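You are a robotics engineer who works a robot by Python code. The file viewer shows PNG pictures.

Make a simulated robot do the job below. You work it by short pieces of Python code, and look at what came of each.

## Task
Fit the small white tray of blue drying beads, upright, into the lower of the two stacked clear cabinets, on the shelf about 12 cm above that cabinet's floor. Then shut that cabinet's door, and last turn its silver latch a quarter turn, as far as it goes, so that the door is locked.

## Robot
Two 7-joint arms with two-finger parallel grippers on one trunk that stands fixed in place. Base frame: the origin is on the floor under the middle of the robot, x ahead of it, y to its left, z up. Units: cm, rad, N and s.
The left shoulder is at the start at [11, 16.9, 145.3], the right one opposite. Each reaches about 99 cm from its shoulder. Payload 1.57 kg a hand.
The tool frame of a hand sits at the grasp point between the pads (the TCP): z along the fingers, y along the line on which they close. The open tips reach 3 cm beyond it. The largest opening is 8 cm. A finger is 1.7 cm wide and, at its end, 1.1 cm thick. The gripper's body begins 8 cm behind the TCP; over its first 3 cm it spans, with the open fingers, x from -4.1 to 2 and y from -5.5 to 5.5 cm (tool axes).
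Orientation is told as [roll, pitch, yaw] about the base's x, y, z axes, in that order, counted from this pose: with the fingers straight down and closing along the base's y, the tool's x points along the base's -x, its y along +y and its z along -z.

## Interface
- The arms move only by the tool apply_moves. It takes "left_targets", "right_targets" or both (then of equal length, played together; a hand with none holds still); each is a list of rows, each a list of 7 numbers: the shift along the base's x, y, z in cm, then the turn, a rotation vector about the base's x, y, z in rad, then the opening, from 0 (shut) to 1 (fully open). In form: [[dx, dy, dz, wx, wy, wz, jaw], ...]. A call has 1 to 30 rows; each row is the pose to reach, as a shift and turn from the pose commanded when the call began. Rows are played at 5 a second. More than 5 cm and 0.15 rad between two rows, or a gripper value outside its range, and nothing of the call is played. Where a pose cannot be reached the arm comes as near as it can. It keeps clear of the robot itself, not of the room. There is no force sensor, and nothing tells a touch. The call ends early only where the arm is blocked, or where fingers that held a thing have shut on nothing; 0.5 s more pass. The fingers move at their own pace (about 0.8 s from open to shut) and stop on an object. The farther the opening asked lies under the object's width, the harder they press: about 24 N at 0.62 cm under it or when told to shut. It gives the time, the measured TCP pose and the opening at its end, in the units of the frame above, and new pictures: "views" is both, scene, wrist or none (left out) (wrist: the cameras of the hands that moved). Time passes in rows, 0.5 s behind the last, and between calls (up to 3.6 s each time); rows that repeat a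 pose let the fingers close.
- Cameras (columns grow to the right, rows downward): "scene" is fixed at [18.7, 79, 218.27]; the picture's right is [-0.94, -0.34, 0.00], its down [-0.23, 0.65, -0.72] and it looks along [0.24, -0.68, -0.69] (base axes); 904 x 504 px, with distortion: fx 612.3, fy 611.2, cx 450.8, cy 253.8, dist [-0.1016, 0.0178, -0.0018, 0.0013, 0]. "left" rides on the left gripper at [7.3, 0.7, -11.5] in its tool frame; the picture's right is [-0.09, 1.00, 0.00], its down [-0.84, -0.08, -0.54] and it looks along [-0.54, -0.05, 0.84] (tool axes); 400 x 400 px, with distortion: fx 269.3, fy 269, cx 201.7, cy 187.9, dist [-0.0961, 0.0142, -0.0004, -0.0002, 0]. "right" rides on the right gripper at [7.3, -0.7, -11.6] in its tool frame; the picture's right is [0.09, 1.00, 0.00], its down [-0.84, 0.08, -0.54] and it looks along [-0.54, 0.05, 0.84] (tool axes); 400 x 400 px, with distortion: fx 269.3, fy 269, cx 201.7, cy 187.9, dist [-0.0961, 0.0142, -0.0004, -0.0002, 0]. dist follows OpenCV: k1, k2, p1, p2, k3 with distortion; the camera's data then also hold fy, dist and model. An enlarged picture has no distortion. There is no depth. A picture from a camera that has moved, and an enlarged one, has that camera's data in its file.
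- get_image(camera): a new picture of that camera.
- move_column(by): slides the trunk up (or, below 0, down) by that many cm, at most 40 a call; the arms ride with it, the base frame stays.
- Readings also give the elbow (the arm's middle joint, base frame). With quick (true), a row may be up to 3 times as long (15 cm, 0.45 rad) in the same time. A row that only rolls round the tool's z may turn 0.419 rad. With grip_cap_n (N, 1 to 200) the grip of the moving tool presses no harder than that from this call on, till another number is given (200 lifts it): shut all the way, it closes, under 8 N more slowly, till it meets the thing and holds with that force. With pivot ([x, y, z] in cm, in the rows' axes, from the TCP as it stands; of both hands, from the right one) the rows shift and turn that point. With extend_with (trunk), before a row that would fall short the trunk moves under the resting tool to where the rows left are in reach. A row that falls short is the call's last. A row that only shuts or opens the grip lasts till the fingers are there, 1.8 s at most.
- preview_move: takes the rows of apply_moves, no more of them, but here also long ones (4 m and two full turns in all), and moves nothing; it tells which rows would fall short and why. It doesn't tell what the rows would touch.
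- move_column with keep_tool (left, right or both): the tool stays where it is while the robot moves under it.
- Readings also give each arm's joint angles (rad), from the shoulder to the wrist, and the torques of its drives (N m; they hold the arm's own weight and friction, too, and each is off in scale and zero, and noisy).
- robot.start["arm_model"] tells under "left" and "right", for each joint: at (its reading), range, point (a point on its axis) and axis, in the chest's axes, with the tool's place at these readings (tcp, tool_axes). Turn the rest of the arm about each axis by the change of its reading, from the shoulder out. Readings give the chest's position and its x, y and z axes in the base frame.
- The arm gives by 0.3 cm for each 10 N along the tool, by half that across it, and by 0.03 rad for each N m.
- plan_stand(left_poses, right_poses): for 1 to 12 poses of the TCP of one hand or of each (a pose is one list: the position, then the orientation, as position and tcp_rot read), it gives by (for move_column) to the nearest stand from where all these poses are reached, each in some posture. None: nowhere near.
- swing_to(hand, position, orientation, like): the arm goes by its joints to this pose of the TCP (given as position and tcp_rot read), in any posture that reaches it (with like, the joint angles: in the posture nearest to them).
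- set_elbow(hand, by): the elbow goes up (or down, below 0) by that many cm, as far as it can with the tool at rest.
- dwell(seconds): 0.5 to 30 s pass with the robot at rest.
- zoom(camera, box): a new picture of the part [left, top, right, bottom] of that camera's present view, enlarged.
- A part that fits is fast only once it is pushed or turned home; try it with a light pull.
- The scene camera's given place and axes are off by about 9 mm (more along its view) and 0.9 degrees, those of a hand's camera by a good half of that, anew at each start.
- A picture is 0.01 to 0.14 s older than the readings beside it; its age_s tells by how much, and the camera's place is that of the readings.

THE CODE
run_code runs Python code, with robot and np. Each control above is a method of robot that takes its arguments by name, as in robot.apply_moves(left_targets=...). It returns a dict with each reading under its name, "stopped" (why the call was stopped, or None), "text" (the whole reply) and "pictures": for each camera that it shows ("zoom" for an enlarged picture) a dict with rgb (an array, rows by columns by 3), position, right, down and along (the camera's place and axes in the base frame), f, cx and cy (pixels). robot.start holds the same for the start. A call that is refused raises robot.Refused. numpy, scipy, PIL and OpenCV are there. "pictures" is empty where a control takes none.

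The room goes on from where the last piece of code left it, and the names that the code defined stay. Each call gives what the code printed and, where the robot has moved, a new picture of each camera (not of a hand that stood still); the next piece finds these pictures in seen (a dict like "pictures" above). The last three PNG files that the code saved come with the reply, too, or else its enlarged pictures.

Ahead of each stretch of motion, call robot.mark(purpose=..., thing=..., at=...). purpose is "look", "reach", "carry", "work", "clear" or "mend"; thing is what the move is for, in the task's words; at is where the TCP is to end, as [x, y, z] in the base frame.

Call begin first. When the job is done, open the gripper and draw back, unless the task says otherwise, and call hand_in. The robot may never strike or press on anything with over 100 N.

Request:
begin()

```text
The code runs in /workdir/runs/start0.
t: 0.0
left_position: [62.19, 35.46, 119.38]
left_tcp_rot: [0.003, 0.002, 0.0]
left_grip_width: 8.01
left_joint angles: [-0.49, 0.641, 0.524, 0.084, -0.34, -0.686, -0.695]
left_joint torques: [-0.18, 8.23, -3.16, 3.32, -0.01, -0.08, 0.02]
left_elbow: [46.97, 23.39, 140.72]
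right_position: [43.66, -64.19, 118.76]
right_tcp_rot: [0.0, 0.0, 0.0]
right_grip_width: 8.01
right_joint angles: [0.344, 0.641, 0.398, 0.045, -0.271, -0.663, -1.218]
right_joint torques: [1.85, 11.28, -2.45, 4.24, -0.07, -0.1, -0.18]
right_elbow: [36.92, -45.81, 141.49]
trunk travel left (down, up): [-76.7, 12.3]
chest position: [0.4, -0.05, 137.49]
chest axes: [[1.0, 0.0, -0.003], [0.0, 1.0, 0.0009], [0.003, -0.0009, 1.0]]
at 0 s; pictures: scene, right, left
```

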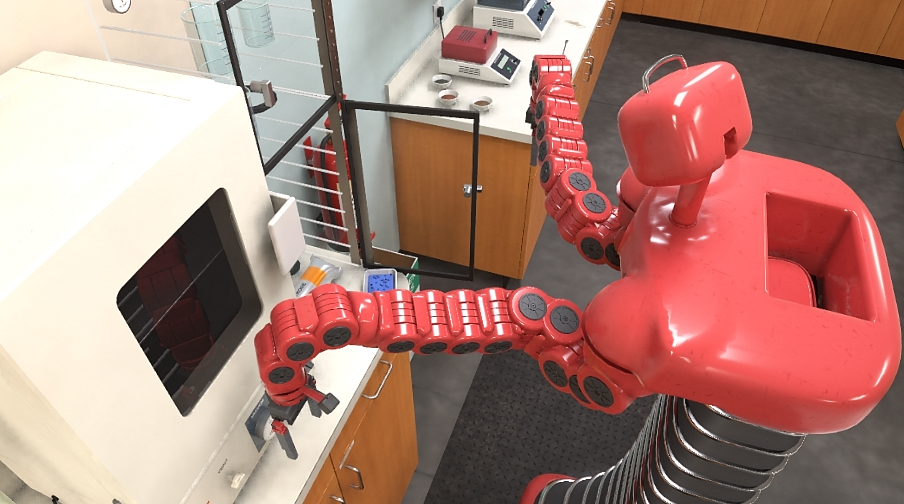

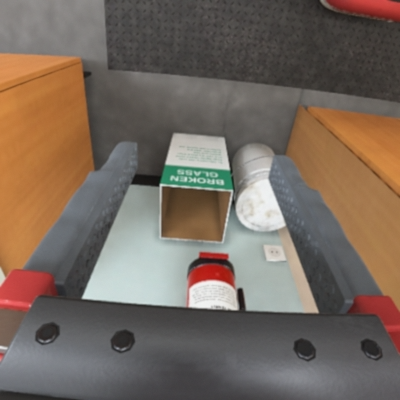

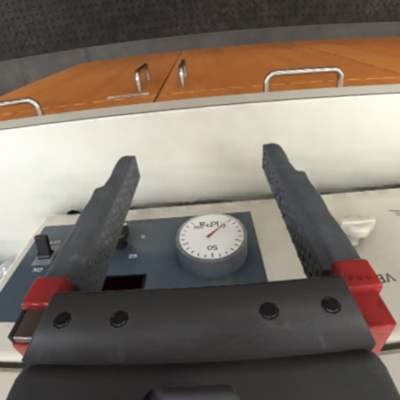

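```python
print(robot.start.keys())
print(robot.start['arm_model'])
for k,v in robot.start['pictures'].items():
    print(k,{a:b for a,b in v.items() if a!='rgb'})
from PIL import Image
def Z(cam,box,name):
    r=robot.zoom(camera=cam,box=box)
    p=r['pictures']['zoom']
    Image.fromarray(p['rgb']).save(name+'.png')
    print(name,p['rgb'].shape,{a:b for a,b in p.items() if a!='rgb'})
    return p
z1=Z('scene',[200,0,520,320],'z1')
z2=Z('scene',[330,230,450,320],'z2')
z3=Z('scene',[420,140,520,240],'z3')
```

```text
dict_keys(['stopped', 'text', 't', 'left_position', 'left_tcp_rot', 'left_grip_width', 'left_joint angles', 'left_joint torques', 'left_elbow', 'right_position', 'right_tcp_rot', 'right_grip_width', 'right_joint angles', 'right_joint torques', 'right_elbow', 'trunk travel left (down, up)', 'chest position', 'chest axes', 'pictures', 'arm_model'])
{'left': {'at': [-0.48956, 0.63966, 0.5229, 0.08378, -0.34051, -0.68661, -0.69412], 'range': [[-2.46091, 2.46091], [-0.41888, 0.64577], [-0.62832, 0.62832], [-0.29671, 0.64577], [-2.86234, 2.86234], [-0.68068, 0.68068], [-3.00197, 3.00197]], 'point': [[10.56, 17.06, 7.97], [18.5, 12.84, -6.77], [28.76, 10.63, -3.07], [46.59, 23.43, 3.57], [50.48, 26.69, 6.29], [61.34, 35.72, 3.31], [61.37, 35.71, -2.69]], 'axis': [[-0.003, 0.0009, 1.0], [-1.4109, -2.6475, -0.002], [-0.608, 0.3226, 1.8778], [1.9251, -3.2982, 1.1899], [-0.6763, -0.5652, -0.4724], [1.9197, -2.3053, 0.0097], [-0.0045, 0.0005, 1.0]], 'slides': [False, False, False, False, False, False, False], 'tcp': [61.44, 35.71, -18.19], 'tool_axes': [[-1.0, -0.0002, -0.0045], [-0.0002, 1.0, -0.0005], [0.0045, -0.0005, -1.0]]}, 'right': {'at': [0.34331, 0.64019, 0.39759, 0.04555, -0.27, -0.6627, -1.21894], 'range': [[-2.46091, 2.46091], [-0.41888, 0.64577], [-0.62832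, 0.62832], [-0.29671, 0.64577], [-2.86234, 2.86234], [-0.68068, 0.68068], [-3.00197, 3.00197]], 'point': [[10.56, -16.81, 8.0], [19.04, -19.84, -6.73], [28.07, -25.43, -2.91], [36.24, -45.76, 4.12], [38.04, -50.69, 6.46], [42.92, -63.95, 2.77], [42.94, -63.96, -3.23]], 'axis': [[0.003, -0.0009, -1.0], [-1.0097, -2.825, -0.0006], [0.6513, -0.2324, -1.8766], [-3.4661, -1.7349, -0.9881], [0.3131, -0.8577, 0.4077], [-2.8165, -1.0331, -0.0107], [0.0043, -0.0014, -1.0]], 'slides': [False, False, False, False, False, False, False], 'tcp': [43.01, -63.98, -18.73], 'tool_axes': [[-1.0, 0.0003, -0.0043], [0.0003, 1.0, -0.0014], [0.0043, -0.0014, -1.0]]}}
scene {'position': array([ 18.7 ,  79.  , 218.27]), 'right': array([-0.941 , -0.3384,  0.    ]), 'down': array([-0.2342,  0.6511, -0.722 ]), 'along': array([ 0.2443, -0.6794, -0.6919]), 'f': 612.3, 'cx': 450.8, 'cy': 253.8, 'fy': 611.2, 'dist': array([-0.1016,  0.0178, -0.0018,  0.0013,  0.    ]), 'model': 'radial', 'age_s': 0.039}
right {'position': array([ 36.46, -64.85, 130.45]), 'right': array([-9.320e-02,  9.957e-01, -1.000e-04]), 'down': array([0.838 , 0.0786, 0.54  ]), 'along': array([ 0.5376,  0.0503, -0.8417]), 'f': 269.3, 'cx': 201.7, 'cy': 187.9, 'fy': 269.0, 'dist': array([-0.0961,  0.0142, -0.0004, -0.0002,  0.    ]), 'model': 'radial', 'age_s': 0.042}
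left {'position': array([ 54.88,  36.14, 130.93]), 'right': array([0.0908, 0.9959, 0.0035]), 'down': array([ 0.8378, -0.0782,  0.5404]), 'along': array([ 0.5384, -0.0462, -0.8415]), 'f': 269.3, 'cx': 201.7, 'cy': 187.9, 'fy': 269.0, 'dist': array([-0.0961,  0.0142, -0.0004, -0.0002,  0.    ]), 'model': 'radial', 'age_s': 0.036}
z1 (506, 904, 3) {'position': array([ 18.7 ,  79.  , 218.27]), 'right': array([-0.941 , -0.3384,  0.    ]), 'down': array([-0.2342,  0.6511, -0.722 ]), 'along': array([ 0.2443, -0.6794, -0.6919]), 'f': 937.7, 'cx': 597.2, 'cy': 402.5, 'age_s': 0.039}
z2 (506, 904, 3) {'position': array([ 18.7 ,  79.  , 218.27]), 'right': array([-0.941 , -0.3384,  0.    ]), 'down': array([-0.2342,  0.6511, -0.722 ]), 'along': array([ 0.2443, -0.6794, -0.6919]), 'f': 3421.0, 'cx': 793.8, 'cy': 133.4, 'age_s': 0.039}
z3 (506, 904, 3) {'position': array([ 18.7 ,  79.  , 218.27]), 'right': array([-0.941 , -0.3384,  0.    ]), 'down': array([-0.2342,  0.6511, -0.722 ]), 'along': array([ 0.2443, -0.6794, -0.6919]), 'f': 3083.9, 'cx': 354.9, 'cy': 576.0, 'age_s': 0.039}
at 0 s; pictures: z1.png, z2.png, z3.png
```

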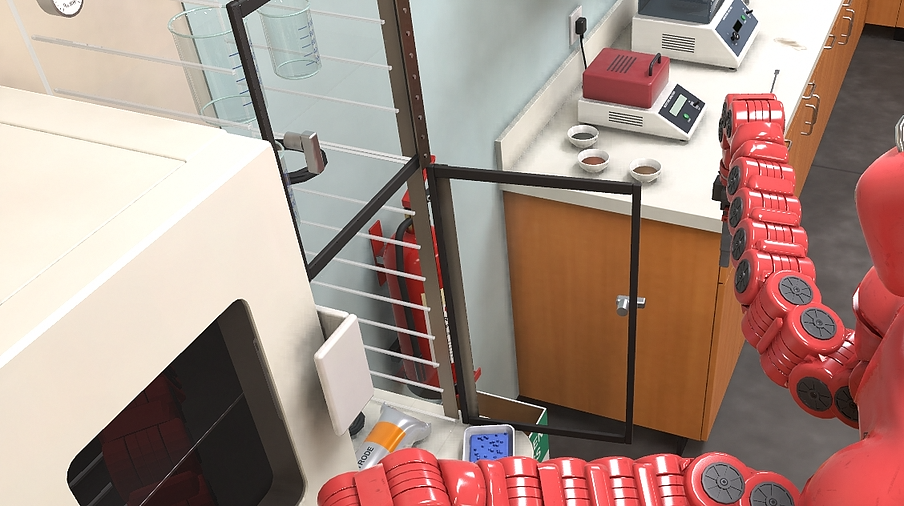

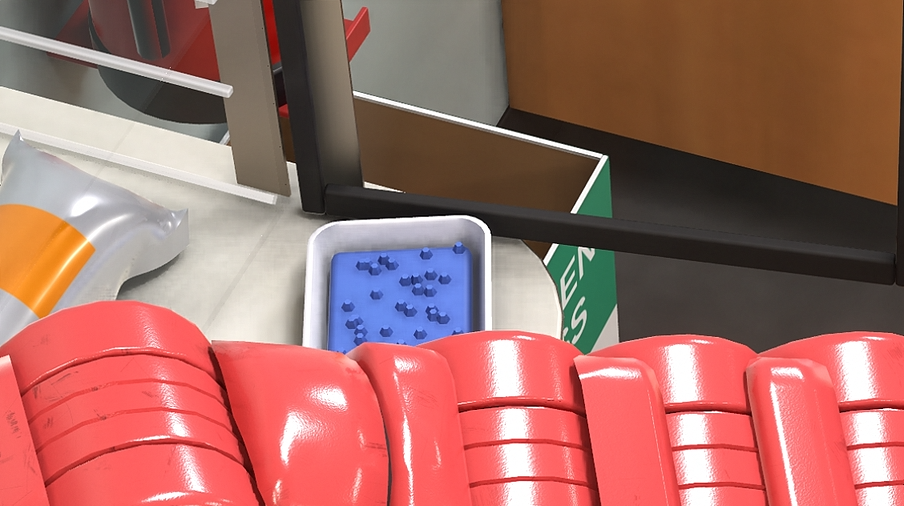

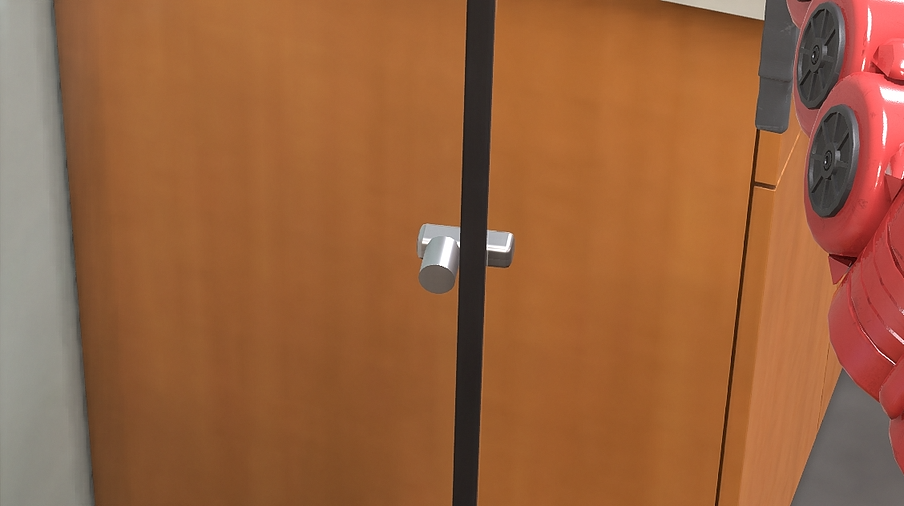

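```python
import cv2
from scipy.spatial.transform import Rotation as Rot
def ray(p,u,v):
    if 'dist' in p and p['dist'] is not None:
        K=np.array([[p['f'],0,p['cx']],[0,p.get('fy',p['f']),p['cy']],[0,0,1.]])
        xy=cv2.undistortPointsIter(np.array([[[u,v]]],float),K,np.array(p['dist'],float),None,None,(cv2.TERM_CRITERIA_COUNT|cv2.TERM_CRITERIA_EPS,100,1e-9))[0,0]
    else:
        xy=np.array([(u-p['cx'])/p['f'],(v-p['cy'])/p['f']])
    d=np.array(p['right'])*xy[0]+np.array(p['down'])*xy[1]+np.array(p['along'])
    return np.array(p['position'],float),d/np.linalg.norm(d)
def onplane(p,u,v,val,ax=2):
    o,d=ray(p,u,v); t=(val-o[ax])/d[ax]; return o+t*d
def proj(p,P):
    P=np.atleast_2d(np.array(P,float))-p['position']
    x=P@p['right']/(P@p['along']); y=P@p['down']/(P@p['along'])
    if 'dist' in p and p['dist'] is not None:
        k1,k2,p1,p2,k3=p['dist']; r2=x*x+y*y; k=1+k1*r2+k2*r2*r2+k3*r2**3
        x,y=x*k+2*p1*x*y+p2*(r2+2*x*x), y*k+p1*(r2+2*y*y)+2*p2*x*y
    return np.stack([p['cx']+p['f']*x,p['cy']+p.get('fy',p['f'])*y],1)
def tri(*obs):
    A=np.zeros((3,3));b=np.zeros(3);R=[]
    for p,u,v in obs:
        o,d=ray(p,u,v);M=np.eye(3)-np.outer(d,d);A+=M;b+=M@o;R.append((o,M))
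    X=np.linalg.solve(A,b)
    return X,[round(float(np.linalg.norm(M@(X-o))),2) for o,M in R]
np.set_printoptions(precision=2,suppress=True,linewidth=150)
S0=robot.start['pictures']['scene'];L0=robot.start['pictures']['left'];R0=robot.start['pictures']['right']
def Z(cam,box,name):
    r=robot.zoom(camera=cam,box=box)
    p=r['pictures']['zoom']
    Image.fromarray(p['rgb']).save(name+'.png')
    return p
z4=Z('scene',[220,60,380,150],'z4')
z5=Z('scene',[230,150,450,300],'z5')
z6=Z('scene',[200,330,480,504],'z6')
```

```text
at 0 s; pictures: z4.png, z5.png, z6.png
```

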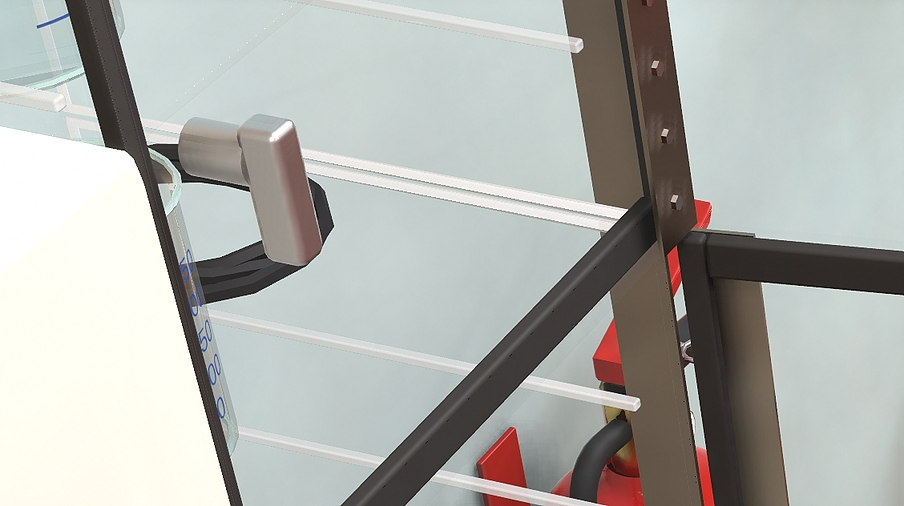

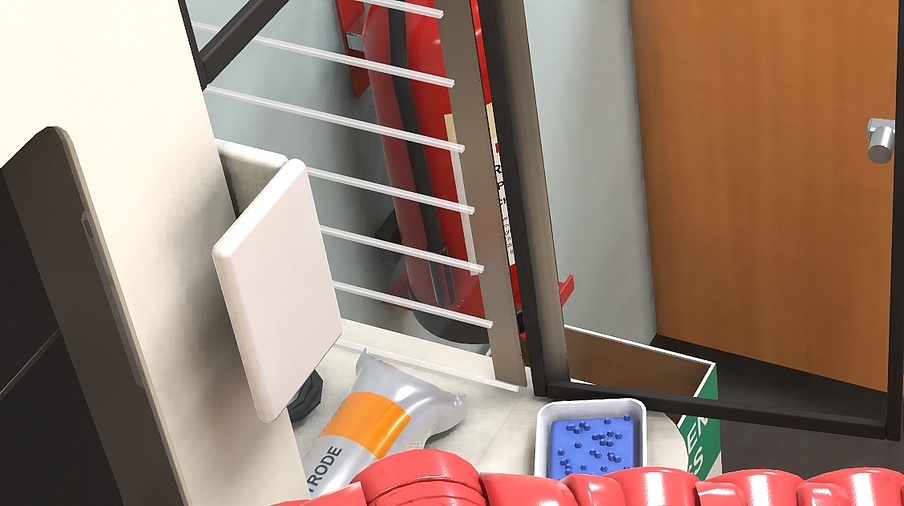

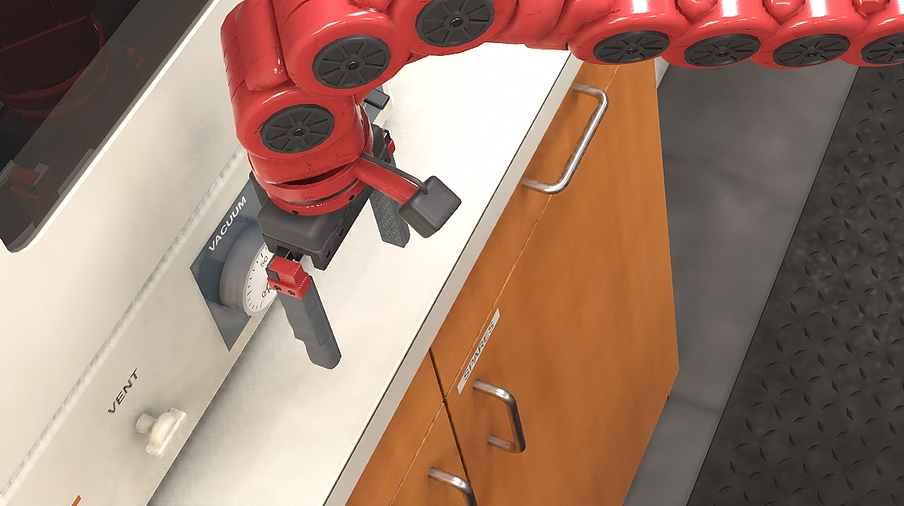

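```python
zl=Z('left',[0,0,400,250],'zl')
print(zl['rgb'].shape,zl['f'],zl['cx'],zl['cy'])
for h in (85,90,95):
    print(h,[onplane(z6,u,v,h) for u,v in [(325,505),(573,55)]],[onplane(L0,u,v,h) for u,v in [(0,130),(200,106),(399,93)]])
    print('  tray',[onplane(z2,u,v,h+3) for u,v in [(310,225),(490,217),(303,345),(493,330)]])
    print('  door bottom',[onplane(z2,u,v,h+1) for u,v in [(315,213),(900,285)]])
```

```text
(400, 400, 3) 242.6 201.6 217.9
85 [array([71.18, 37.19, 85.  ]), array([71.17, -9.87, 85.  ])] [array([67.93, -2.81, 85.  ]), array([67.67, 34.84, 85.  ]), array([67.83, 69.78, 85.  ])]
  tray [array([ 86.67, -33.48,  88.  ]), array([ 77.84, -37.3 ,  88.  ]), array([ 83.22, -25.45,  88.  ]), array([ 74.4 , -29.75,  88.  ])]
  door bottom [array([ 87.86, -36.13,  86.  ]), array([ 56.1 , -41.79,  86.  ])]
90 [array([69.21, 38.76, 90.  ]), array([69.21, -6.53, 90.  ])] [array([66.5 ,  1.43, 90.  ]), array([66.28, 34.98, 90.  ]), array([66.42, 66.11, 90.  ])]
  tray [array([ 84.06, -29.16,  93.  ]), array([ 75.57, -32.83,  93.  ]), array([ 80.75, -21.44,  93.  ]), array([ 72.26, -25.57,  93.  ])]
  door bottom [array([ 85.24, -31.78,  91.  ]), array([ 54.69, -37.22,  91.  ])]
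95 [array([67.24, 40.33, 95.  ]), array([67.24, -3.2 , 95.  ])] [array([65.08,  5.67, 95.  ]), array([64.89, 35.12, 95.  ]), array([65.01, 62.45, 95.  ])]
  tray [array([ 81.45, -24.85,  98.  ]), array([ 73.3 , -28.37,  98.  ]), array([ 78.27, -17.43,  98.  ]), array([ 70.12, -21.4 ,  98.  ])]
  door bottom [array([ 82.63, -27.43,  96.  ]), array([ 53.28, -32.66,  96.  ])]
at 0 s; pictures: zl.png
```

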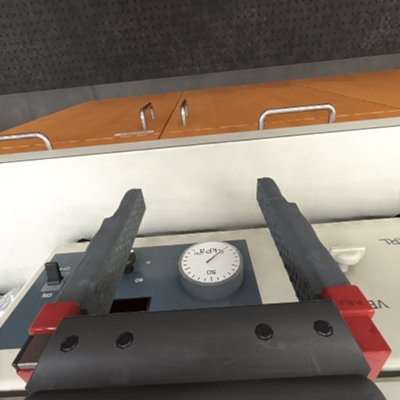

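```python
print('vent',tri((z6,165,432),(L0,357,228)))
print('label',tri((z6,479,350),(L0,128,96)))
print('handle',tri((z6,527,186),(L0,40,112)))
print('gauge',tri((z6,262,275),(L0,211,236)))
print(proj(z6,[[62.19,35.46+4.55,116.38],[62.19,35.46-4.55,116.38]]))
print(proj(z3,[[43.66,-64.19+4.55,115.76],[43.66,-64.19-4.55,115.76]]))
print(proj(S0,[[43.66,-64.19+4.55,115.76],[43.66,-64.19-4.55,115.76]]))
z7=Z('scene',[490,50,610,140],'z7')
z8=Z('right',[0,0,400,400],'z8')
z9=Z('scene',[80,0,400,180],'z9')
```

```text
vent (array([ 69.99,  46.69, 116.09]), [0.73, 0.73])
label (array([62.57, 25.45, 94.37]), [0.25, 0.25])
handle (array([63.36, 13.39, 97.65]), [1.19, 1.19])
gauge (array([ 70.82,  35.01, 114.86]), [0.92, 0.92])
[[335.79 383.92]
 [404.9  264.  ]]
[[776.89 177.91]
 [815.71  88.78]]
[[534.38 175.08]
 [541.98 157.55]]
at 0 s; pictures: z7.png, z8.png, z9.png
```

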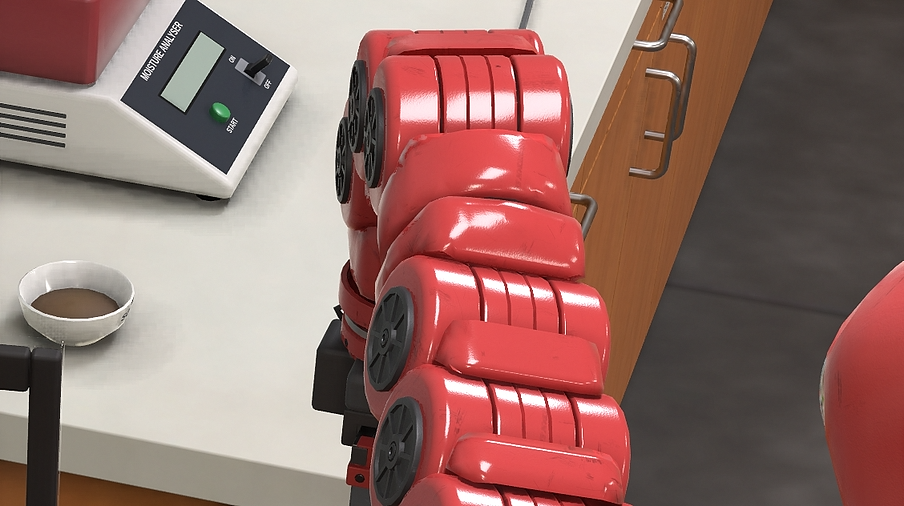

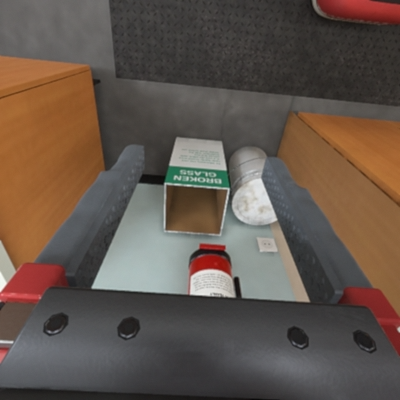

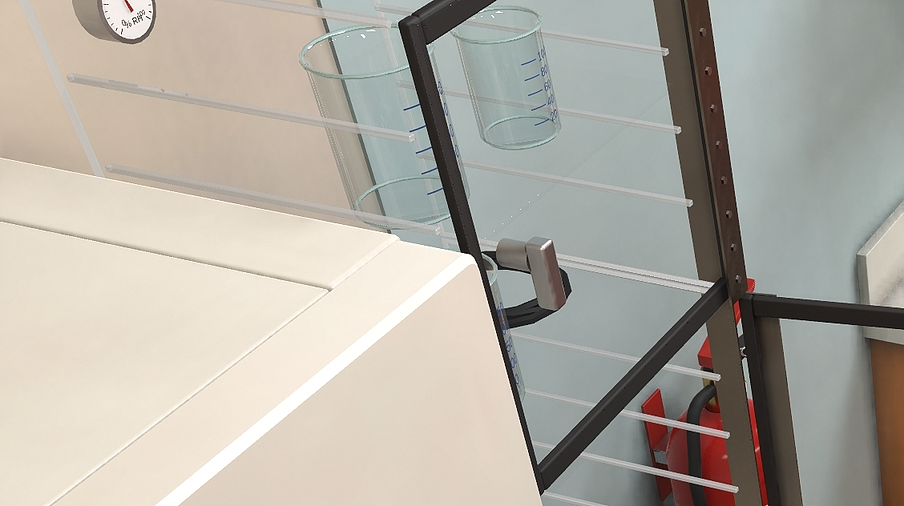

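```python
from scipy.optimize import least_squares
def corr(p,x):
    q=dict(p);R=Rot.from_rotvec(x[3:6]).as_matrix()
    q['position']=np.array(p['position'])+x[:3]
    for k in('right','down','along'): q[k]=R@np.array(p[k])
    return q
sobs=[(z6,[62.19,35.46+4.55,116.38],(326,364)),(z6,[62.19,35.46-4.55,116.38],(397,243)),(z3,[43.66,-64.19+4.55,115.76],(773,128))]
def fits():
    def res(x):
        r=list(x[:3]/0.6)+list(x[3:]/0.01)
        for p,P,uv in sobs:
            r+=list((proj(corr(p,x),P)[0]-uv)/p['f']/0.0015)
        return r
    s=least_squares(res,np.zeros(6));print(s.x[:3],np.degrees(s.x[3:]),np.array(s.fun));return s.x
SX=fits()
C=lambda p:corr(p,SX)
print('vent',tri((C(z6),165,432),(L0,357,228)))
print('label',tri((C(z6),479,350),(L0,128,96)))
print('handle',tri((C(z6),527,186),(L0,40,112)))
for h in (100,103,106):
    print(h,[onplane(C(z6),u,v,h) for u,v in [(325,505),(573,55)]],[onplane(L0,u,v,h) for u,v in [(0,130),(200,106),(399,93)]])
    print('  tray',[onplane(C(z2),u,v,h+3) for u,v in [(310,225),(490,217),(303,345),(493,330)]])
    print('  door bottom',[onplane(C(z2),u,v,h+1) for u,v in [(315,213),(900,285)]])
print('box', tri((C(z2),607,156),(z8,165,184)),tri((C(z2),607,156),(z8,229,189)))
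```

```text
[-0.09 -0.74 -0.63] [ 0.75  0.29 -0.05] [-0.16 -1.23 -1.05  1.31  0.51 -0.09  0.54 -0.42 -0.08 -0.1  -0.5   0.8 ]
vent (array([ 69.7 ,  47.11, 115.48]), [0.05, 0.05])
label (array([64.95, 22.36, 83.5 ]), [0.19, 0.19])
handle (array([63.35, 13.  , 95.48]), [0.25, 0.25])
100 [array([ 64.02,  43.06, 100.  ]), array([ 63.77,   2.13, 100.  ])] [array([ 63.66,   9.91, 100.  ]), array([ 63.49,  35.26, 100.  ]), array([ 63.6 ,  58.79, 100.  ])]
  tray [array([ 76.93, -17.94, 103.  ]), array([ 69.26, -21.24, 103.  ]), array([ 74.  , -11.05, 103.  ]), array([ 66.32, -14.77, 103.  ])]
  door bottom [array([ 78.07, -20.42, 101.  ]), array([ 50.47, -25.38, 101.  ])]
103 [array([ 62.86,  43.96, 103.  ]), array([ 62.62,   4.07, 103.  ])] [array([ 62.81,  12.46, 103.  ]), array([ 62.66,  35.35, 103.  ]), array([ 62.75,  56.59, 103.  ])]
  tray [array([ 75.4 , -15.42, 106.  ]), array([ 67.94, -18.64, 106.  ]), array([ 72.55,  -8.72, 106.  ]), array([ 65.07, -12.34, 106.  ])]
  door bottom [array([ 76.54, -17.88, 104.  ]), array([ 49.65, -22.71, 104.  ])]
106 [array([ 61.7 ,  44.86, 106.  ]), array([ 61.46,   6.01, 106.  ])] [array([ 61.96,  15.  , 106.  ]), array([ 61.82,  35.43, 106.  ]), array([ 61.91,  54.4 , 106.  ])]
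  tray [array([ 73.88, -12.91, 109.  ]), array([ 66.61, -16.04, 109.  ]), array([ 71.1 ,  -6.38, 109.  ]), array([ 63.83,  -9.9 , 109.  ])]
  door bottom [array([ 75.01, -15.34, 107.  ]), array([ 48.83, -20.05, 107.  ])]
box (array([ 87.1 , -74.41,  51.26]), [0.22, 0.22]) (array([ 76.06, -53.52,  72.46]), [2.0, 2.0])
at 0 s; pictures: none, as the robot has not moved
```

```python
for x in (62,64,66):
    print(x,'oven handle',[onplane(C(z5),u,v,x,0) for u,v in [(303,160),(215,250),(262,420),(342,335)]])
for x in (68,70,72):
    print(x,'oven door',[onplane(C(S0),u,v,x,0) for u,v in [(247,90),(290,290),(222,190),(183,415)]])
print('oven foot',onplane(C(z6),150,500,103.5),onplane(C(z6),230,365,103.5))
print('door top hinge',onplane(C(z4),695,232,76.5,0),onplane(C(z4),695,232,-17.9,1))
print('door top free',onplane(C(S0),478,112,-22.7,1),'latch',onplane(C(z3),440,245,-22.4,1))
print('upper latch',onplane(C(z4),195,143,76,0),'upper door corner',onplane(C(z5),205,85,76,0))
R00=np.diag([-1.,1,-1])
def Rtool(rpy): return Rot.from_euler('xyz',rpy).as_matrix()@R00
def path(p0,r0,wps,step=3.5,astep=0.11,ease=True):
    """smooth rows through waypoints [(pos,rpy,jaw)], relative to p0,r0"""
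    from scipy.interpolate import PchipInterpolator
    R0=Rot.from_euler('xyz',r0)
    V=[np.r_[0,0,0,0,0,0,wps[0][2]]]
    for p,r,j in wps:
        V.append(np.r_[np.array(p,float)-p0,(Rot.from_euler('xyz',r)*R0.inv()).as_rotvec(),j])
    V=np.array(V);d=np.diff(V,axis=0)
    s=np.r_[0,np.cumsum(np.maximum(np.maximum(np.linalg.norm(d[:,:3],axis=1)/step,np.linalg.norm(d[:,3:6],axis=1)/astep),1e-3))]
    f=PchipInterpolator(s,V);n=int(np.ceil(s[-1]*(1.25 if ease else 1)))
    n=max(n,2);t=np.arange(1,n+1)/n
    if ease: t=0.5*t+0.5*(3*t*t-2*t**3)
    return [list(map(float,np.r_[x[:6],np.clip(x[6],0,1)])) for x in f(t*s[-1])]
LP=np.array([62.19,35.46,119.38]);LR=np.zeros(3)
rows=path(LP,LR,[([54,27,121],[0,-0.15,-0.1],1),([52,13,123],[0,-0.4,-0.25],1),([56,2,123],[0,-0.6,-0.3],1)])
print(len(rows));print(robot.preview_move(left_targets=rows)['text'])
```

```text
62 oven handle [array([ 62.  ,  22.76, 162.99]), array([ 62.  ,  29.46, 163.52]), array([ 62.  ,  29.52, 153.71]), array([ 62.  ,  22.87, 152.76])]
64 oven handle [array([ 64.  ,  20.2 , 160.47]), array([ 64.  ,  27.21, 161.03]), array([ 64.  ,  27.27, 150.76]), array([ 64.  ,  20.31, 149.77])]
66 oven handle [array([ 66.  ,  17.64, 157.96]), array([ 66.  ,  24.96, 158.54]), array([ 66.  ,  25.03, 147.82]), array([ 66.  ,  17.76, 146.78])]
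68 oven door [array([ 68.  ,  20.01, 177.45]), array([ 68.  ,  21.97, 140.24]), array([ 68.  ,  29.71, 167.93]), array([ 68.  ,  50.38, 143.86])]
70 oven door [array([ 70.  ,  17.65, 175.83]), array([ 70.  ,  19.7 , 137.11]), array([ 70.  ,  27.75, 165.92]), array([ 70.  ,  49.25, 140.88])]
72 oven door [array([ 72. ,  15.3, 174.2]), array([ 72.  ,  17.42, 133.97]), array([ 72.  ,  25.78, 163.91]), array([ 72.  ,  48.12, 137.89])]
oven foot [ 73.98  47.81 103.5 ] [ 74.22  37.64 103.5 ]
door top hinge [ 76.5  -18.15 153.09] [ 76.35 -17.9  153.26]
door top free [ 49.08 -22.7  153.18] latch [ 50.73 -22.4  133.77]
upper latch [ 76.     8.97 170.96] upper door corner [ 76.    11.14 155.07]
14
left hand would fall short: row 2, 3, 4, 5, 6, 7, 8, 9, 10, 11, 12, 13, 14 (row 2: joint 2, 3, 6 at its end (1 is at the shoulder); short by 2.1 cm and 0.017 rad; the last pose is in reach with the trunk moved by 5.0 cm; with extend_with the robot looks for a place from which the rows are in reach)
at 0 s; pictures: scene
```

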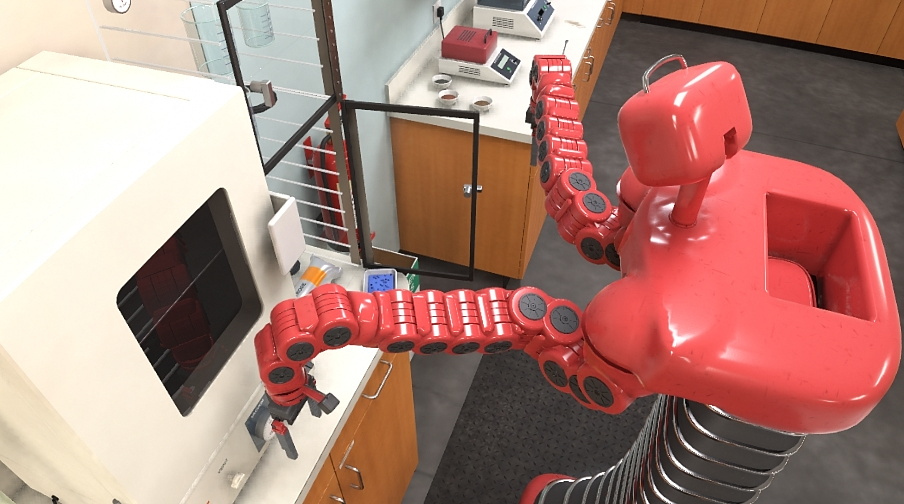

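```python
AM=robot.start['arm_model']
NS=[1,3,2,4,1,3,1]
def build(h):
    m=AM[h];q=np.array(m['at']);ax=np.array(m['axis']);ax=ax/np.linalg.norm(ax,axis=1)[:,None]
    # axes at zero configuration
    R=np.eye(3);a0=[]
    for i in range(7):
        a=R.T@ax[i];a0.append(a);R=R@Rot.from_rotvec(a*q[i]*NS[i]).as_matrix()
    T0=R.T@np.array(m['tool_axes']).T
    return dict(a0=np.array(a0),T0=T0,base=np.array(m['point'][0]),d=T0[:,2],rng=np.array(m['range']))
MD={h:build(h) for h in('left','right')}
for h in MD: print(MD[h]['a0'],MD[h]['T0'])
def rotm(a,t):
    K=np.array([[0,-a[2],a[1]],[a[2],0,-a[0]],[-a[1],a[0],0]]);return np.eye(3)+np.sin(t)*K+(1-np.cos(t))*K@K
def fkc(h,q,L):
    m=MD[h];R=np.eye(3);p=m['base'].copy();pts=[];allp=[]
    for i in range(7):
        Ri=rotm(m['a0'][i],q[i])
        for k in range(NS[i]):
            if i>0: p=p+R@m['d']*(L[i-1] if k==0 else L[7])
            R=R@Ri;allp.append(p)
        pts.append(p)
    p=p+R@m['d']*L[6];pts.append(p);allp.append(p)
    return np.array(pts),R@m['T0'],np.array(allp)
def res(L):
    return np.concatenate([(fkc(h,AM[h]['at'],L)[0]-np.r_[AM[h]['point'],[AM[h]['tcp']]]).ravel() for h in MD])
s=least_squares(res,[8,6,6,6,6,6,15,5.8]);LL=s.x;print(LL,np.abs(s.fun).max())
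```

```text
[[-0.  0.  1.]
 [-0. -1.  0.]
 [ 1. -0.  0.]
 [-0. -1.  0.]
 [-0.  0.  1.]
 [-0. -1.  0.]
 [-0.  0.  1.]] [[-1.  0.  0.]
 [ 0.  1. -0.]
 [-0. -0. -1.]]
[[ 0. -0. -1.]
 [ 0. -1.  0.]
 [-1. -0. -0.]
 [ 0. -1.  0.]
 [ 0. -0. -1.]
 [ 0. -1.  0.]
 [ 0. -0. -1.]] [[-1. -0.  0.]
 [-0.  1. -0.]
 [-0. -0. -1.]]
[ 8.5   5.76  5.76  5.75  5.46  6.01 15.5   5.76] 0.011110354079491458
at 0 s; pictures: none, as the robot has not moved
```

```python
CH=np.array(robot.start['chest position']);CA=np.array(robot.start['chest axes']).T
def fk(h,q,dz=0):
    pts,R,allp=fkc(h,q,LL);o=CH+[0,0,dz]
    return allp@CA.T+o,CA@R
def ik(h,P,R,q0,dz=0,w=0.02,mid=0.0):
    lo,hi=MD[h]['rng'].T;q0=np.clip(q0,lo+1e-4,hi-1e-4)
    def res(q):
        a,Rq=fk(h,q,dz)
        return np.r_[(a[-1]-P),30*Rot.from_matrix(Rq@R.T).as_rotvec(),w*(q-q0)*NS,mid*((2*q-lo-hi)/(hi-lo))**3]
    s=least_squares(res,q0,bounds=(lo,hi),max_nfev=60)
    return s.x,np.linalg.norm(s.fun[:6])
QL=np.array(robot.start['left_joint angles']);QR=np.array(robot.start['right_joint angles'])
print(fk('left',QL)[0][-1],fk('right',QR)[0][-1])
def show(h,name,P,rpy,q0,dzs=(-10,0,6,12)):
    for dz in dzs:
        q,e=ik(h,np.array(P,float),Rtool(rpy) if len(np.shape(rpy))==1 else rpy,q0,dz,mid=0.1)
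        print(name,dz,q,round(e,2),'elbow',fk(h,q,dz)[0][9])
show('left','look',[56,2,123],[0,-0.6,-0.3],QL)
show('left','graspA',[69,-8,106],[0,-0.785,0.4],QL)
show('left','graspB',[66,-13,106],[0,-0.785,-1.17],QL)
show('left','place',[86,0,119],[0,-0.785,-0.1],QL)
show('left','latch',[72,8,133],[0,-1.57,0],QL)
show('right','latchR',[72,8,133],[0,-1.57,0],QR)
```

```text
[ 61.84  35.71 119.28] [ 43.28 -64.01 118.6 ]
look -10 [-1.56  0.65  0.63  0.25 -0.51 -0.68 -0.41] 8.77 elbow [ 34.33  -4.47 134.29]
look 0 [-1.44  0.65  0.63  0.19 -0.39 -0.68 -0.4 ] 12.33 elbow [ 37.75  -2.29 142.8 ]
look 6 [-0.28  0.3   0.59  0.61  1.55 -0.68  0.9 ] 0.0 elbow [ 39.05  22.97 134.44]
look 12 [-0.24  0.22  0.53  0.63  1.33 -0.67  0.85] 0.0 elbow [ 37.99  22.83 134.59]
graspA -10 [-1.2   0.36  0.43  0.29 -0.24 -0.62  0.78] 0.0 elbow [ 38.42  -5.95 113.83]
graspA 0 [-1.12  0.29  0.36  0.29 -0.21 -0.58  0.95] 0.0 elbow [ 37.92  -3.97 117.02]
graspA 6 [-1.11  0.27  0.33  0.27 -0.24 -0.53  1.04] 0.0 elbow [ 37.24  -3.57 119.8 ]
graspA 12 [-1.13  0.27  0.31  0.21 -0.28 -0.46  1.14] 0.0 elbow [ 36.56  -3.89 123.57]
graspB -10 [-1.17  0.65  0.63 -0.02  0.38 -0.49 -1.3 ] 3.71 elbow [ 44.25   3.35 126.53]
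graspB 0 [-0.7   0.26  0.44  0.31  1.2  -0.5  -0.62] 0.0 elbow [ 43.31  12.43 116.67]
graspB 6 [-1.02  0.65  0.63 -0.21  0.61 -0.27 -1.84] 0.52 elbow [ 45.45   6.08 136.32]
graspB 12 [-1.11  0.52  0.6  -0.16  0.98 -0.31 -1.86] 0.0 elbow [ 44.04   3.9  135.93]
place -10 [-0.31  0.58  0.03  0.11 -0.12 -0.46  0.12] 0.0 elbow [ 50.88   5.78 129.04]
place 0 [-0.5   0.49  0.17  0.15 -0.03 -0.43  0.08] 0.0 elbow [ 50.21   4.98 130.39]
place 6 [-0.56  0.46  0.21  0.14  0.03 -0.38  0.08] 0.0 elbow [ 49.62   4.94 132.6 ]
place 12 [-0.52  0.43  0.18  0.12  0.02 -0.34  0.11] 0.0 elbow [ 49.37   5.34 134.98]
latch -10 [-0.36  0.31  0.3   0.55  0.14 -0.53  0.35] 0.0 elbow [ 43.12  14.58 115.  ]
latch 0 [-0.31  0.21  0.17  0.57 -0.1  -0.46  0.29] 0.0 elbow [ 39.67  13.14 115.65]
latch 6 [-0.29  0.16  0.08  0.55 -0.23 -0.39  0.24] 0.0 elbow [ 36.76  11.92 116.9 ]
latch 12 [-0.33  0.12  0.17  0.53 -0.24 -0.33  0.45] 0.0 elbow [ 34.5   14.5  119.61]
latchR -10 [-0.82  0.35  0.22  0.45 -0.42 -0.47  0.3 ] 0.0 elbow [ 40.36   2.59 115.44]
latchR 0 [-0.79  0.26  0.22  0.46 -0.46 -0.43  0.48] 0.0 elbow [ 38.51  -0.13 117.42]
latchR 6 [-0.86  0.21  0.31  0.45 -0.43 -0.41  0.7 ] 0.0 elbow [ 37.45  -2.92 119.97]
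latchR 12 [-0.98  0.16  0.42  0.42 -0.41 -0.38  0.96] 0.0 elbow [ 36.4   -5.43 123.68]
at 0 s; pictures: none, as the robot has not moved
```

```python
def sim(h,p0,r0,rows,q0,dz=0,verbose=True):
    q=np.array(q0);out=[]
    for r in rows:
        P=np.array(p0)+r[:3];R=Rot.from_rotvec(r[3:6]).as_matrix()@Rtool(r0)
        q,e=ik(h,P,R,q,dz,w=0.3,mid=0.05);a,_=fk(h,q,dz);out.append((q,a,R))
        if verbose: print(P,q,round(e,2),'elb',a[9],'wr',a[12])
    return out
rows=path(LP,LR,[([60,25,115.5],[0,-0.22,-0.05],1),([60,10,114.5],[0,-0.45,-0.15],1),([61,-3,116],[0,-0.62,-0.25],1)])
o=sim('left',LP,LR,rows,QL)
print(robot.preview_move(left_targets=rows)['text'])
```

```text
[ 61.76  34.06 118.66] [-0.6   0.64  0.58  0.09 -0.33 -0.68 -0.7 ] 0.0 elb [ 46.27  21.72 140.29] wr [ 58.13  31.75 144.54]
[ 61.21  32.24 117.78] [-0.7   0.62  0.63  0.11 -0.28 -0.68 -0.7 ] 0.75 elb [ 45.58  20.3  139.19] wr [ 57.42  30.21 143.74]
[ 60.63  30.03 116.83] [-0.73  0.61  0.63  0.11 -0.24 -0.68 -0.67] 2.72 elb [ 45.76  19.31 138.63] wr [ 57.99  28.7  143.21]
[ 60.17  27.49 115.99] [-0.76  0.6   0.63  0.12 -0.19 -0.68 -0.62] 4.66 elb [ 45.9   17.98 137.99] wr [ 58.58  26.7  142.7 ]
[ 60.    24.67 115.46] [-0.81  0.59  0.63  0.12 -0.14 -0.68 -0.57] 6.29 elb [ 45.95  16.27 137.36] wr [ 59.08  24.12 142.36]
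[ 60.    21.6  115.13] [-0.86  0.57  0.63  0.13 -0.08 -0.68 -0.51] 7.64 elb [ 45.86  14.26 136.65] wr [ 59.42  21.04 142.07]
[ 60.    18.35 114.84] [-0.92  0.55  0.63  0.15 -0.02 -0.68 -0.44] 8.8 elb [ 45.62  12.11 135.74] wr [ 59.55  17.58 141.67]
[ 60.    15.02 114.63] [-0.97  0.52  0.63  0.16  0.07 -0.68 -0.36] 9.72 elb [ 45.21  10.01 134.54] wr [ 59.37  13.92 141.11]
[ 60.    11.74 114.52] [-1.01  0.48  0.63  0.19  0.19 -0.68 -0.25] 10.33 elb [ 44.66   8.4  132.7 ] wr [ 58.83  10.29 140.1 ]
[ 60.02   8.6  114.52] [-0.3   0.27  0.63  0.53  1.44 -0.68  0.71] 0.88 elb [ 39.14  25.09 126.54] wr [ 46.01  13.78 135.7 ]
[ 60.15   5.64 114.7 ] [-0.38  0.27  0.63  0.54  1.4  -0.68  0.74] 0.43 elb [ 39.66  22.83 126.52] wr [ 45.68  11.06 135.7 ]
[ 60.37   2.94 114.99] [-0.46  0.27  0.63  0.53  1.34 -0.68  0.75] 0.12 elb [ 40.05  20.63 126.47] wr [ 45.42   8.62 135.74]
[ 60.6    0.55 115.35] [-0.52  0.27  0.62  0.53  1.28 -0.68  0.76] 0.0 elb [ 40.34  18.67 126.26] wr [ 45.19   6.57 135.7 ]
[ 60.82  -1.45 115.7 ] [-0.57  0.27  0.61  0.53  1.22 -0.68  0.75] 0.0 elb [ 40.53  17.01 125.98] wr [ 45.01   4.93 135.63]
[ 61.  -3. 116.] [-0.61  0.27  0.6   0.52  1.16 -0.68  0.75] 0.0 elb [ 40.65  15.67 125.76] wr [ 44.88   3.65 135.6 ]
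left hand would fall short: row 2, 3, 4, 5, 6, 7, 8, 9, 10, 11, 12, 13, 14, 15 (row 2: joint 3, 6 at its end (1 is at the shoulder); short by 0.8 cm and 0.017 rad; another posture of the arm reaches the last pose; with extend_with the robot looks for a place from which the rows are in reach)
at 0 s; pictures: scene
```

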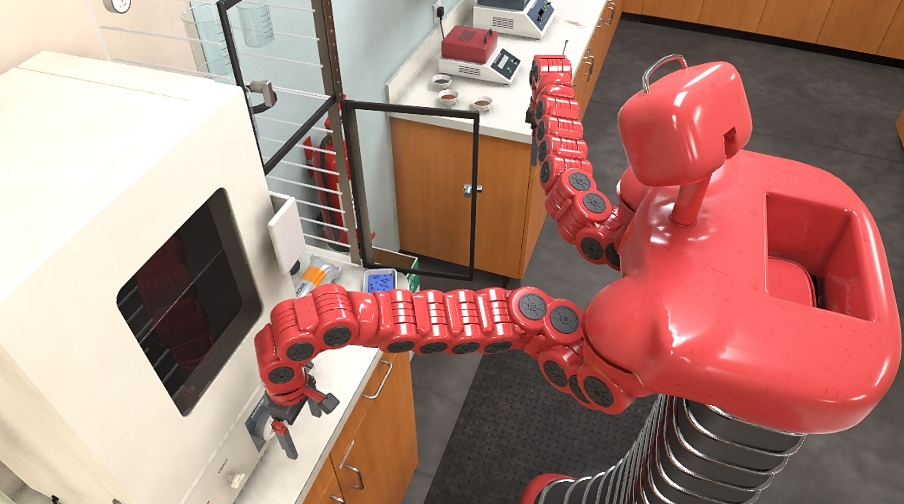

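```python
def boxd(P,lo,hi):
    lo=np.array(lo,float);hi=np.array(hi,float);d=np.maximum(lo-P,P-hi)
    return np.linalg.norm(np.maximum(d,0),axis=1)+np.minimum(d.max(1),0)
def walld(P,a,b,z0,z1):
    a=np.array(a,float);b=np.array(b,float);t=np.clip((P[:,:2]-a)@(b-a)/((b-a)@(b-a)),0,1)
    dxy=np.linalg.norm(P[:,:2]-a-t[:,None]*(b-a),axis=1);dz=np.maximum(np.maximum(z0-P[:,2],P[:,2]-z1),0)
    return np.hypot(dxy,dz)-0.7
HANDP=np.array([[0,4.6,2.3],[0,-4.6,2.3],[0,4.8,-2],[0,-4.8,-2],[0,5,-7],[0,-5,-7],[-1,3,-10.5],[-1,-3,-10.5],[7.5,0,-12]]);HANDR=np.array([1,1,1.3,1.3,1.5,1.5,3.5,3.5,2.5])
def spheres(h,q,dz):
    a,R=fk(h,q,dz);return np.r_[a[3:15],a[-1]+HANDP@R.T],np.r_[[6]*3,[5.5]*4,[5]*4,4.5,HANDR]
OBS={'bench':lambda P:boxd(P,[62.5,-24,0],[130,120,104]),'oven':lambda P:boxd(P,[68.5,14,104],[130,80,178]),'ohandle':lambda P:boxd(P,[64.5,16,145],[70,27,161]),
 'cab':lambda P:boxd(P,[75,-19,104],[110,12,205]),'door':lambda P:walld(P,[76.5,-18],[47.5,-23],104,154),'tray':lambda P:boxd(P,[63,-19,104],[76,-5,108])}
def clear(h,q,dz,obs=None):
    P,r=spheres(h,q,dz);return {k:round(float((f(P)-r).min()),1) for k,f in (obs or OBS).items()}
for dz in (0,10):
  for P,rpy in [([64,0,118],[0,-0.9,-0.2]),([62,2,120],[0,-1.0,-0.25]),([62,0,115],[0,-0.8,-0.25])]:
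    q,e=ik('left',np.array(P,float),Rtool(rpy),np.array([-0.6,0.25,0.3,0.45,0.3,-0.55,0.3]),dz,mid=0.2)
    print(dz,P,rpy,q,round(e,2),clear('left',q,dz))
    for t in (0.2,0.4,0.6,0.8):
        qq=QL+(q-QL)*t;print('    ',fk('left',qq,dz)[0][-1],clear('left',qq,dz))
```

```text
0 [64, 0, 118] [0, -0.9, -0.2] [-0.39  0.23  0.49  0.59  0.87 -0.64  0.75] 0.0 {'bench': 11.6, 'oven': 9.0, 'ohandle': 20.2, 'cab': 7.3, 'door': 13.2, 'tray': 7.6}
     [ 67.63  37.68 123.29] {'bench': 15.6, 'oven': -1.9, 'ohandle': 2.5, 'cab': 19.3, 'door': 31.9, 'tray': 35.4}
     [ 72.37  34.53 127.71] {'bench': 20.3, 'oven': -7.6, 'ohandle': -1.5, 'cab': 14.5, 'door': 32.9, 'tray': 33.6}
     [ 74.72  25.56 129.41] {'bench': 22.5, 'oven': -8.7, 'ohandle': 0.3, 'cab': 6.5, 'door': 34.5, 'tray': 32.1}
     [ 72.56  12.75 126.12] {'bench': 19.5, 'oven': -4.5, 'ohandle': 7.2, 'cab': -0.7, 'door': 24.2, 'tray': 20.2}
0 [62, 2, 120] [0, -1.0, -0.25] [-0.21  0.23  0.59  0.65  1.13 -0.57  0.9 ] 0.08 {'bench': 13.8, 'oven': 7.7, 'ohandle': 19.3, 'cab': 8.9, 'door': 15.5, 'tray': 10.0}
     [ 67.6   41.03 125.29] {'bench': 17.8, 'oven': -2.4, 'ohandle': 5.6, 'cab': 22.5, 'door': 32.5, 'tray': 36.5}
     [ 71.67  40.04 133.09] {'bench': 26.2, 'oven': -7.6, 'ohandle': 3.4, 'cab': 19.8, 'door': 34.0, 'tray': 35.9}
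     [ 73.64  30.74 137.14] {'bench': 27.3, 'oven': -9.6, 'ohandle': -1.3, 'cab': 11.6, 'door': 36.1, 'tray': 36.6}
     [ 71.48  16.   132.76] {'bench': 24.6, 'oven': -5.8, 'ohandle': 3.9, 'cab': 0.1, 'door': 27.8, 'tray': 27.9}
0 [62, 0, 115] [0, -0.8, -0.25] [-0.36  0.22  0.5   0.6   1.   -0.64  0.75] 0.0 {'bench': 8.4, 'oven': 9.6, 'ohandle': 21.0, 'cab': 9.3, 'door': 13.6, 'tray': 4.4}
     [ 67.76  37.63 123.19] {'bench': 15.6, 'oven': -2.0, 'ohandle': 2.8, 'cab': 19.4, 'door': 32.0, 'tray': 35.5}
     [ 72.49  34.33 127.41] {'bench': 20.1, 'oven': -7.6, 'ohandle': -1.3, 'cab': 14.6, 'door': 33.1, 'tray': 33.8}
     [ 74.56  25.1  128.54] {'bench': 21.6, 'oven': -8.1, 'ohandle': 0.5, 'cab': 6.4, 'door': 34.6, 'tray': 31.1}
     [ 71.73  12.22 124.23] {'bench': 17.5, 'oven': -3.9, 'ohandle': 7.8, 'cab': 0.4, 'door': 24.0, 'tray': 18.3}
10 [64, 0, 118] [0, -0.9, -0.2] [-0.43  0.12  0.41  0.58  0.53 -0.57  0.65] 0.0 {'bench': 11.6, 'oven': 9.0, 'ohandle': 20.2, 'cab': 7.3, 'door': 13.2, 'tray': 7.6}
     [ 67.63  38.21 131.27] {'bench': 23.1, 'oven': -1.9, 'ohandle': 0.8, 'cab': 18.6, 'door': 31.8, 'tray': 40.8}
     [ 72.97  34.96 132.82] {'bench': 24.6, 'oven': -7.9, 'ohandle': -3.9, 'cab': 13.2, 'door': 33.2, 'tray': 37.2}
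     [ 75.91  25.84 131.25] {'bench': 23.5, 'oven': -9.5, 'ohandle': -2.3, 'cab': 4.9, 'door': 31.5, 'tray': 33.3}
     [ 73.61  13.04 125.68] {'bench': 18.5, 'oven': -4.9, 'ohandle': 7.1, 'cab': -1.7, 'door': 23.5, 'tray': 19.8}
10 [62, 2, 120] [0, -1.0, -0.25] [-0.26  0.1   0.38  0.63  0.55 -0.55  0.61] 0.0 {'bench': 13.8, 'oven': 7.7, 'ohandle': 19.3, 'cab': 9.0, 'door': 15.5, 'tray': 10.0}
     [ 67.62  40.15 132.24] {'bench': 24.0, 'oven': -1.8, 'ohandle': 1.8, 'cab': 19.7, 'door': 32.3, 'tray': 40.9}
     [ 72.87  37.79 134.57] {'bench': 26.3, 'oven': -8.0, 'ohandle': -2.8, 'cab': 15.1, 'door': 34.2, 'tray': 37.9}
     [ 75.6   28.69 133.02] {'bench': 25.2, 'oven': -10.9, 'ohandle': -1.5, 'cab': 7.5, 'door': 33.9, 'tray': 35.7}
     [ 72.64  15.54 127.12] {'bench': 19.9, 'oven': -6.9, 'ohandle': 6.9, 'cab': -0.8, 'door': 26.3, 'tray': 22.6}
10 [62, 0, 115] [0, -0.8, -0.25] [-0.41  0.12  0.43  0.58  0.65 -0.57  0.64] 0.0 {'bench': 8.4, 'oven': 9.6, 'ohandle': 21.0, 'cab': 9.3, 'door': 13.6, 'tray': 4.4}
     [ 67.65  38.18 130.99] {'bench': 22.9, 'oven': -1.9, 'ohandle': 1.1, 'cab': 18.9, 'door': 31.9, 'tray': 40.8}
     [ 72.92  34.94 132.19] {'bench': 24.0, 'oven': -7.8, 'ohandle': -3.8, 'cab': 13.5, 'door': 33.4, 'tray': 37.5}
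     [ 75.62  25.75 130.04] {'bench': 22.2, 'oven': -9.2, 'ohandle': -2.2, 'cab': 5.2, 'door': 32.3, 'tray': 32.4}
     [ 72.73  12.9  123.6 ] {'bench': 16.3, 'oven': -4.7, 'ohandle': 7.5, 'cab': -0.5, 'door': 23.7, 'tray': 18.1}
at 0 s; pictures: none, as the robot has not moved
```

```python
import time
from scipy.interpolate import CubicSpline
from scipy.sparse import lil_matrix
def trajopt(h,q0,Pg,Rg,qg,dz,obs,N=9,marg=3.0,init=None,jm=0.015,nfev=60):
    lo,hi=MD[h]['rng'].T;lo=lo+jm;hi=hi-jm
    Q=np.clip(np.array([q0+(qg-q0)*(i+1)/N for i in range(N)]) if init is None else init,lo+1e-4,hi-1e-4)
    a0,Ra=fk(h,q0,dz)
    def res(x):
        Q=x.reshape(N,7);r=[];qp=q0;pp=a0[-1];Rp=Ra
        for i,q in enumerate(Q):
            a,R=fk(h,q,dz);P=np.r_[a[3:15],a[-1]+HANDP@R.T];rad=np.r_[[6]*3,[5.5]*4,[5]*4,4.5,HANDR]
            c=np.min([f(P)-rad for f in obs.values()],0)
            r.append(np.r_[(q-qp)*NS*12,(a[-1]-pp),(R-Rp).ravel()*15,8*np.maximum(marg-c,0)])
            qp=q;pp=a[-1];Rp=R
        r.append(np.r_[10*(pp-Pg),200*(Rp-Rg).ravel()])
        return np.concatenate(r)
    m=7+3+9+21;S=lil_matrix((N*m+12,N*7))
    for i in range(N): S[i*m:(i+1)*m,max(i-1,0)*7:(i+1)*7]=1
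    S[N*m:,(N-1)*7:]=1
    s=least_squares(res,Q.ravel(),bounds=(np.tile(lo,N),np.tile(hi,N)),jac_sparsity=S,max_nfev=nfev)
    return np.r_[[q0],s.x.reshape(N,7)],s.cost
def rpy_of(R): return Rot.from_matrix(R@R00.T).as_euler('xyz')
t0=time.time();TR={}
for dz in (0,10):
    Pg=np.array([63,0,117.]);Rg=Rtool([0,-0.9,-0.2])
    qg,e=ik('left',Pg,Rg,np.array([-0.6,0.25,0.3,0.45,0.3,-0.55,0.3]),dz,mid=0.2)
    Q,c=trajopt('left',QL,Pg,Rg,qg,dz,OBS,nfev=100);TR[dz]=Q
    print(dz,c,time.time()-t0)
    for q in Q:
        a,R=fk('left',q,dz);print(q,a[-1],rpy_of(R),min(clear('left',q,dz).values()))
```

```text
0 1521.7356332940017 0.9542121887207031
[-0.49  0.64  0.52  0.08 -0.34 -0.69 -0.69] [ 61.84  35.71 119.28] [-0.   -0.01  0.  ] 1.8
[-0.4   0.58  0.53  0.13 -0.26 -0.67 -0.74] [ 61.9   43.83 119.4 ] [ 0.17 -0.1   0.04] 2.9
[-0.38  0.5   0.52  0.2  -0.21 -0.67 -0.77] [ 62.03  47.27 119.89] [ 0.41 -0.1  -0.01] 2.9
[-0.33  0.41  0.52  0.28 -0.13 -0.67 -0.77] [ 62.4   49.38 120.07] [ 0.64 -0.09 -0.11] 3.0
[-0.23  0.34  0.51  0.34 -0.01 -0.66 -0.77] [ 62.93  50.2  119.16] [ 0.76 -0.07 -0.23] 2.9
[-0.17  0.25  0.48  0.41  0.08 -0.65 -0.54] [ 64.    47.23 114.22] [ 0.85 -0.14 -0.28] 2.4
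[-0.54  0.19  0.58  0.48  0.63 -0.66  0.97] [ 67.49  14.78 108.53] [ 0.01 -0.71  0.42] 0.6
[-0.47  0.22  0.49  0.51  0.75 -0.66  1.16] [ 66.86   6.61 110.94] [-0.33 -0.58  0.6 ] 2.8
[-0.41  0.21  0.48  0.55  0.79 -0.64  0.96] [ 66.11   4.01 113.74] [-0.26 -0.76  0.28] 4.8
[-0.37  0.22  0.49  0.61  0.88 -0.64  0.78] [ 63.05   0.03 116.97] [-0.  -0.9 -0.2] 6.5
10 935.3796251457189 1.8222582340240479
[-0.49  0.64  0.52  0.08 -0.34 -0.69 -0.69] [ 61.84  35.71 129.28] [-0.   -0.01  0.  ] 1.8
[-0.44  0.59  0.53  0.12 -0.32 -0.67 -0.76] [ 61.33  42.46 128.72] [ 0.18 -0.04  0.01] 2.9
[-0.38  0.5   0.52  0.18 -0.22 -0.66 -0.74] [ 61.17  46.69 126.7 ] [ 0.36 -0.04  0.02] 2.9
[-0.31  0.39  0.51  0.24 -0.07 -0.66 -0.6 ] [ 61.24  49.01 122.26] [ 0.53 -0.05  0.03] 2.8
[-0.28  0.26  0.49  0.33  0.11 -0.64 -0.32] [ 62.54  46.45 116.11] [ 0.67 -0.14 -0.04] 2.7
[-0.33  0.17  0.46  0.41  0.17 -0.65  0.01] [ 64.3   36.02 111.58] [ 0.68 -0.3  -0.12] 2.1
[-0.48  0.17  0.44  0.44  0.47 -0.63  0.61] [ 66.49  15.51 109.02] [ 0.16 -0.52  0.13] 0.9
[-0.47  0.15  0.39  0.49  0.52 -0.61  0.7 ] [ 65.18   6.52 109.73] [-0.03 -0.59  0.09] 2.7
[-0.44  0.12  0.41  0.54  0.52 -0.58  0.69] [ 64.63   4.26 112.96] [-0.02 -0.75 -0.03] 4.6
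[-0.43  0.11  0.41  0.59  0.52 -0.56  0.67] [ 63.03   0.04 116.96] [-0.  -0.9 -0.2] 6.5
at 0 s; pictures: none, as the robot has not moved
```

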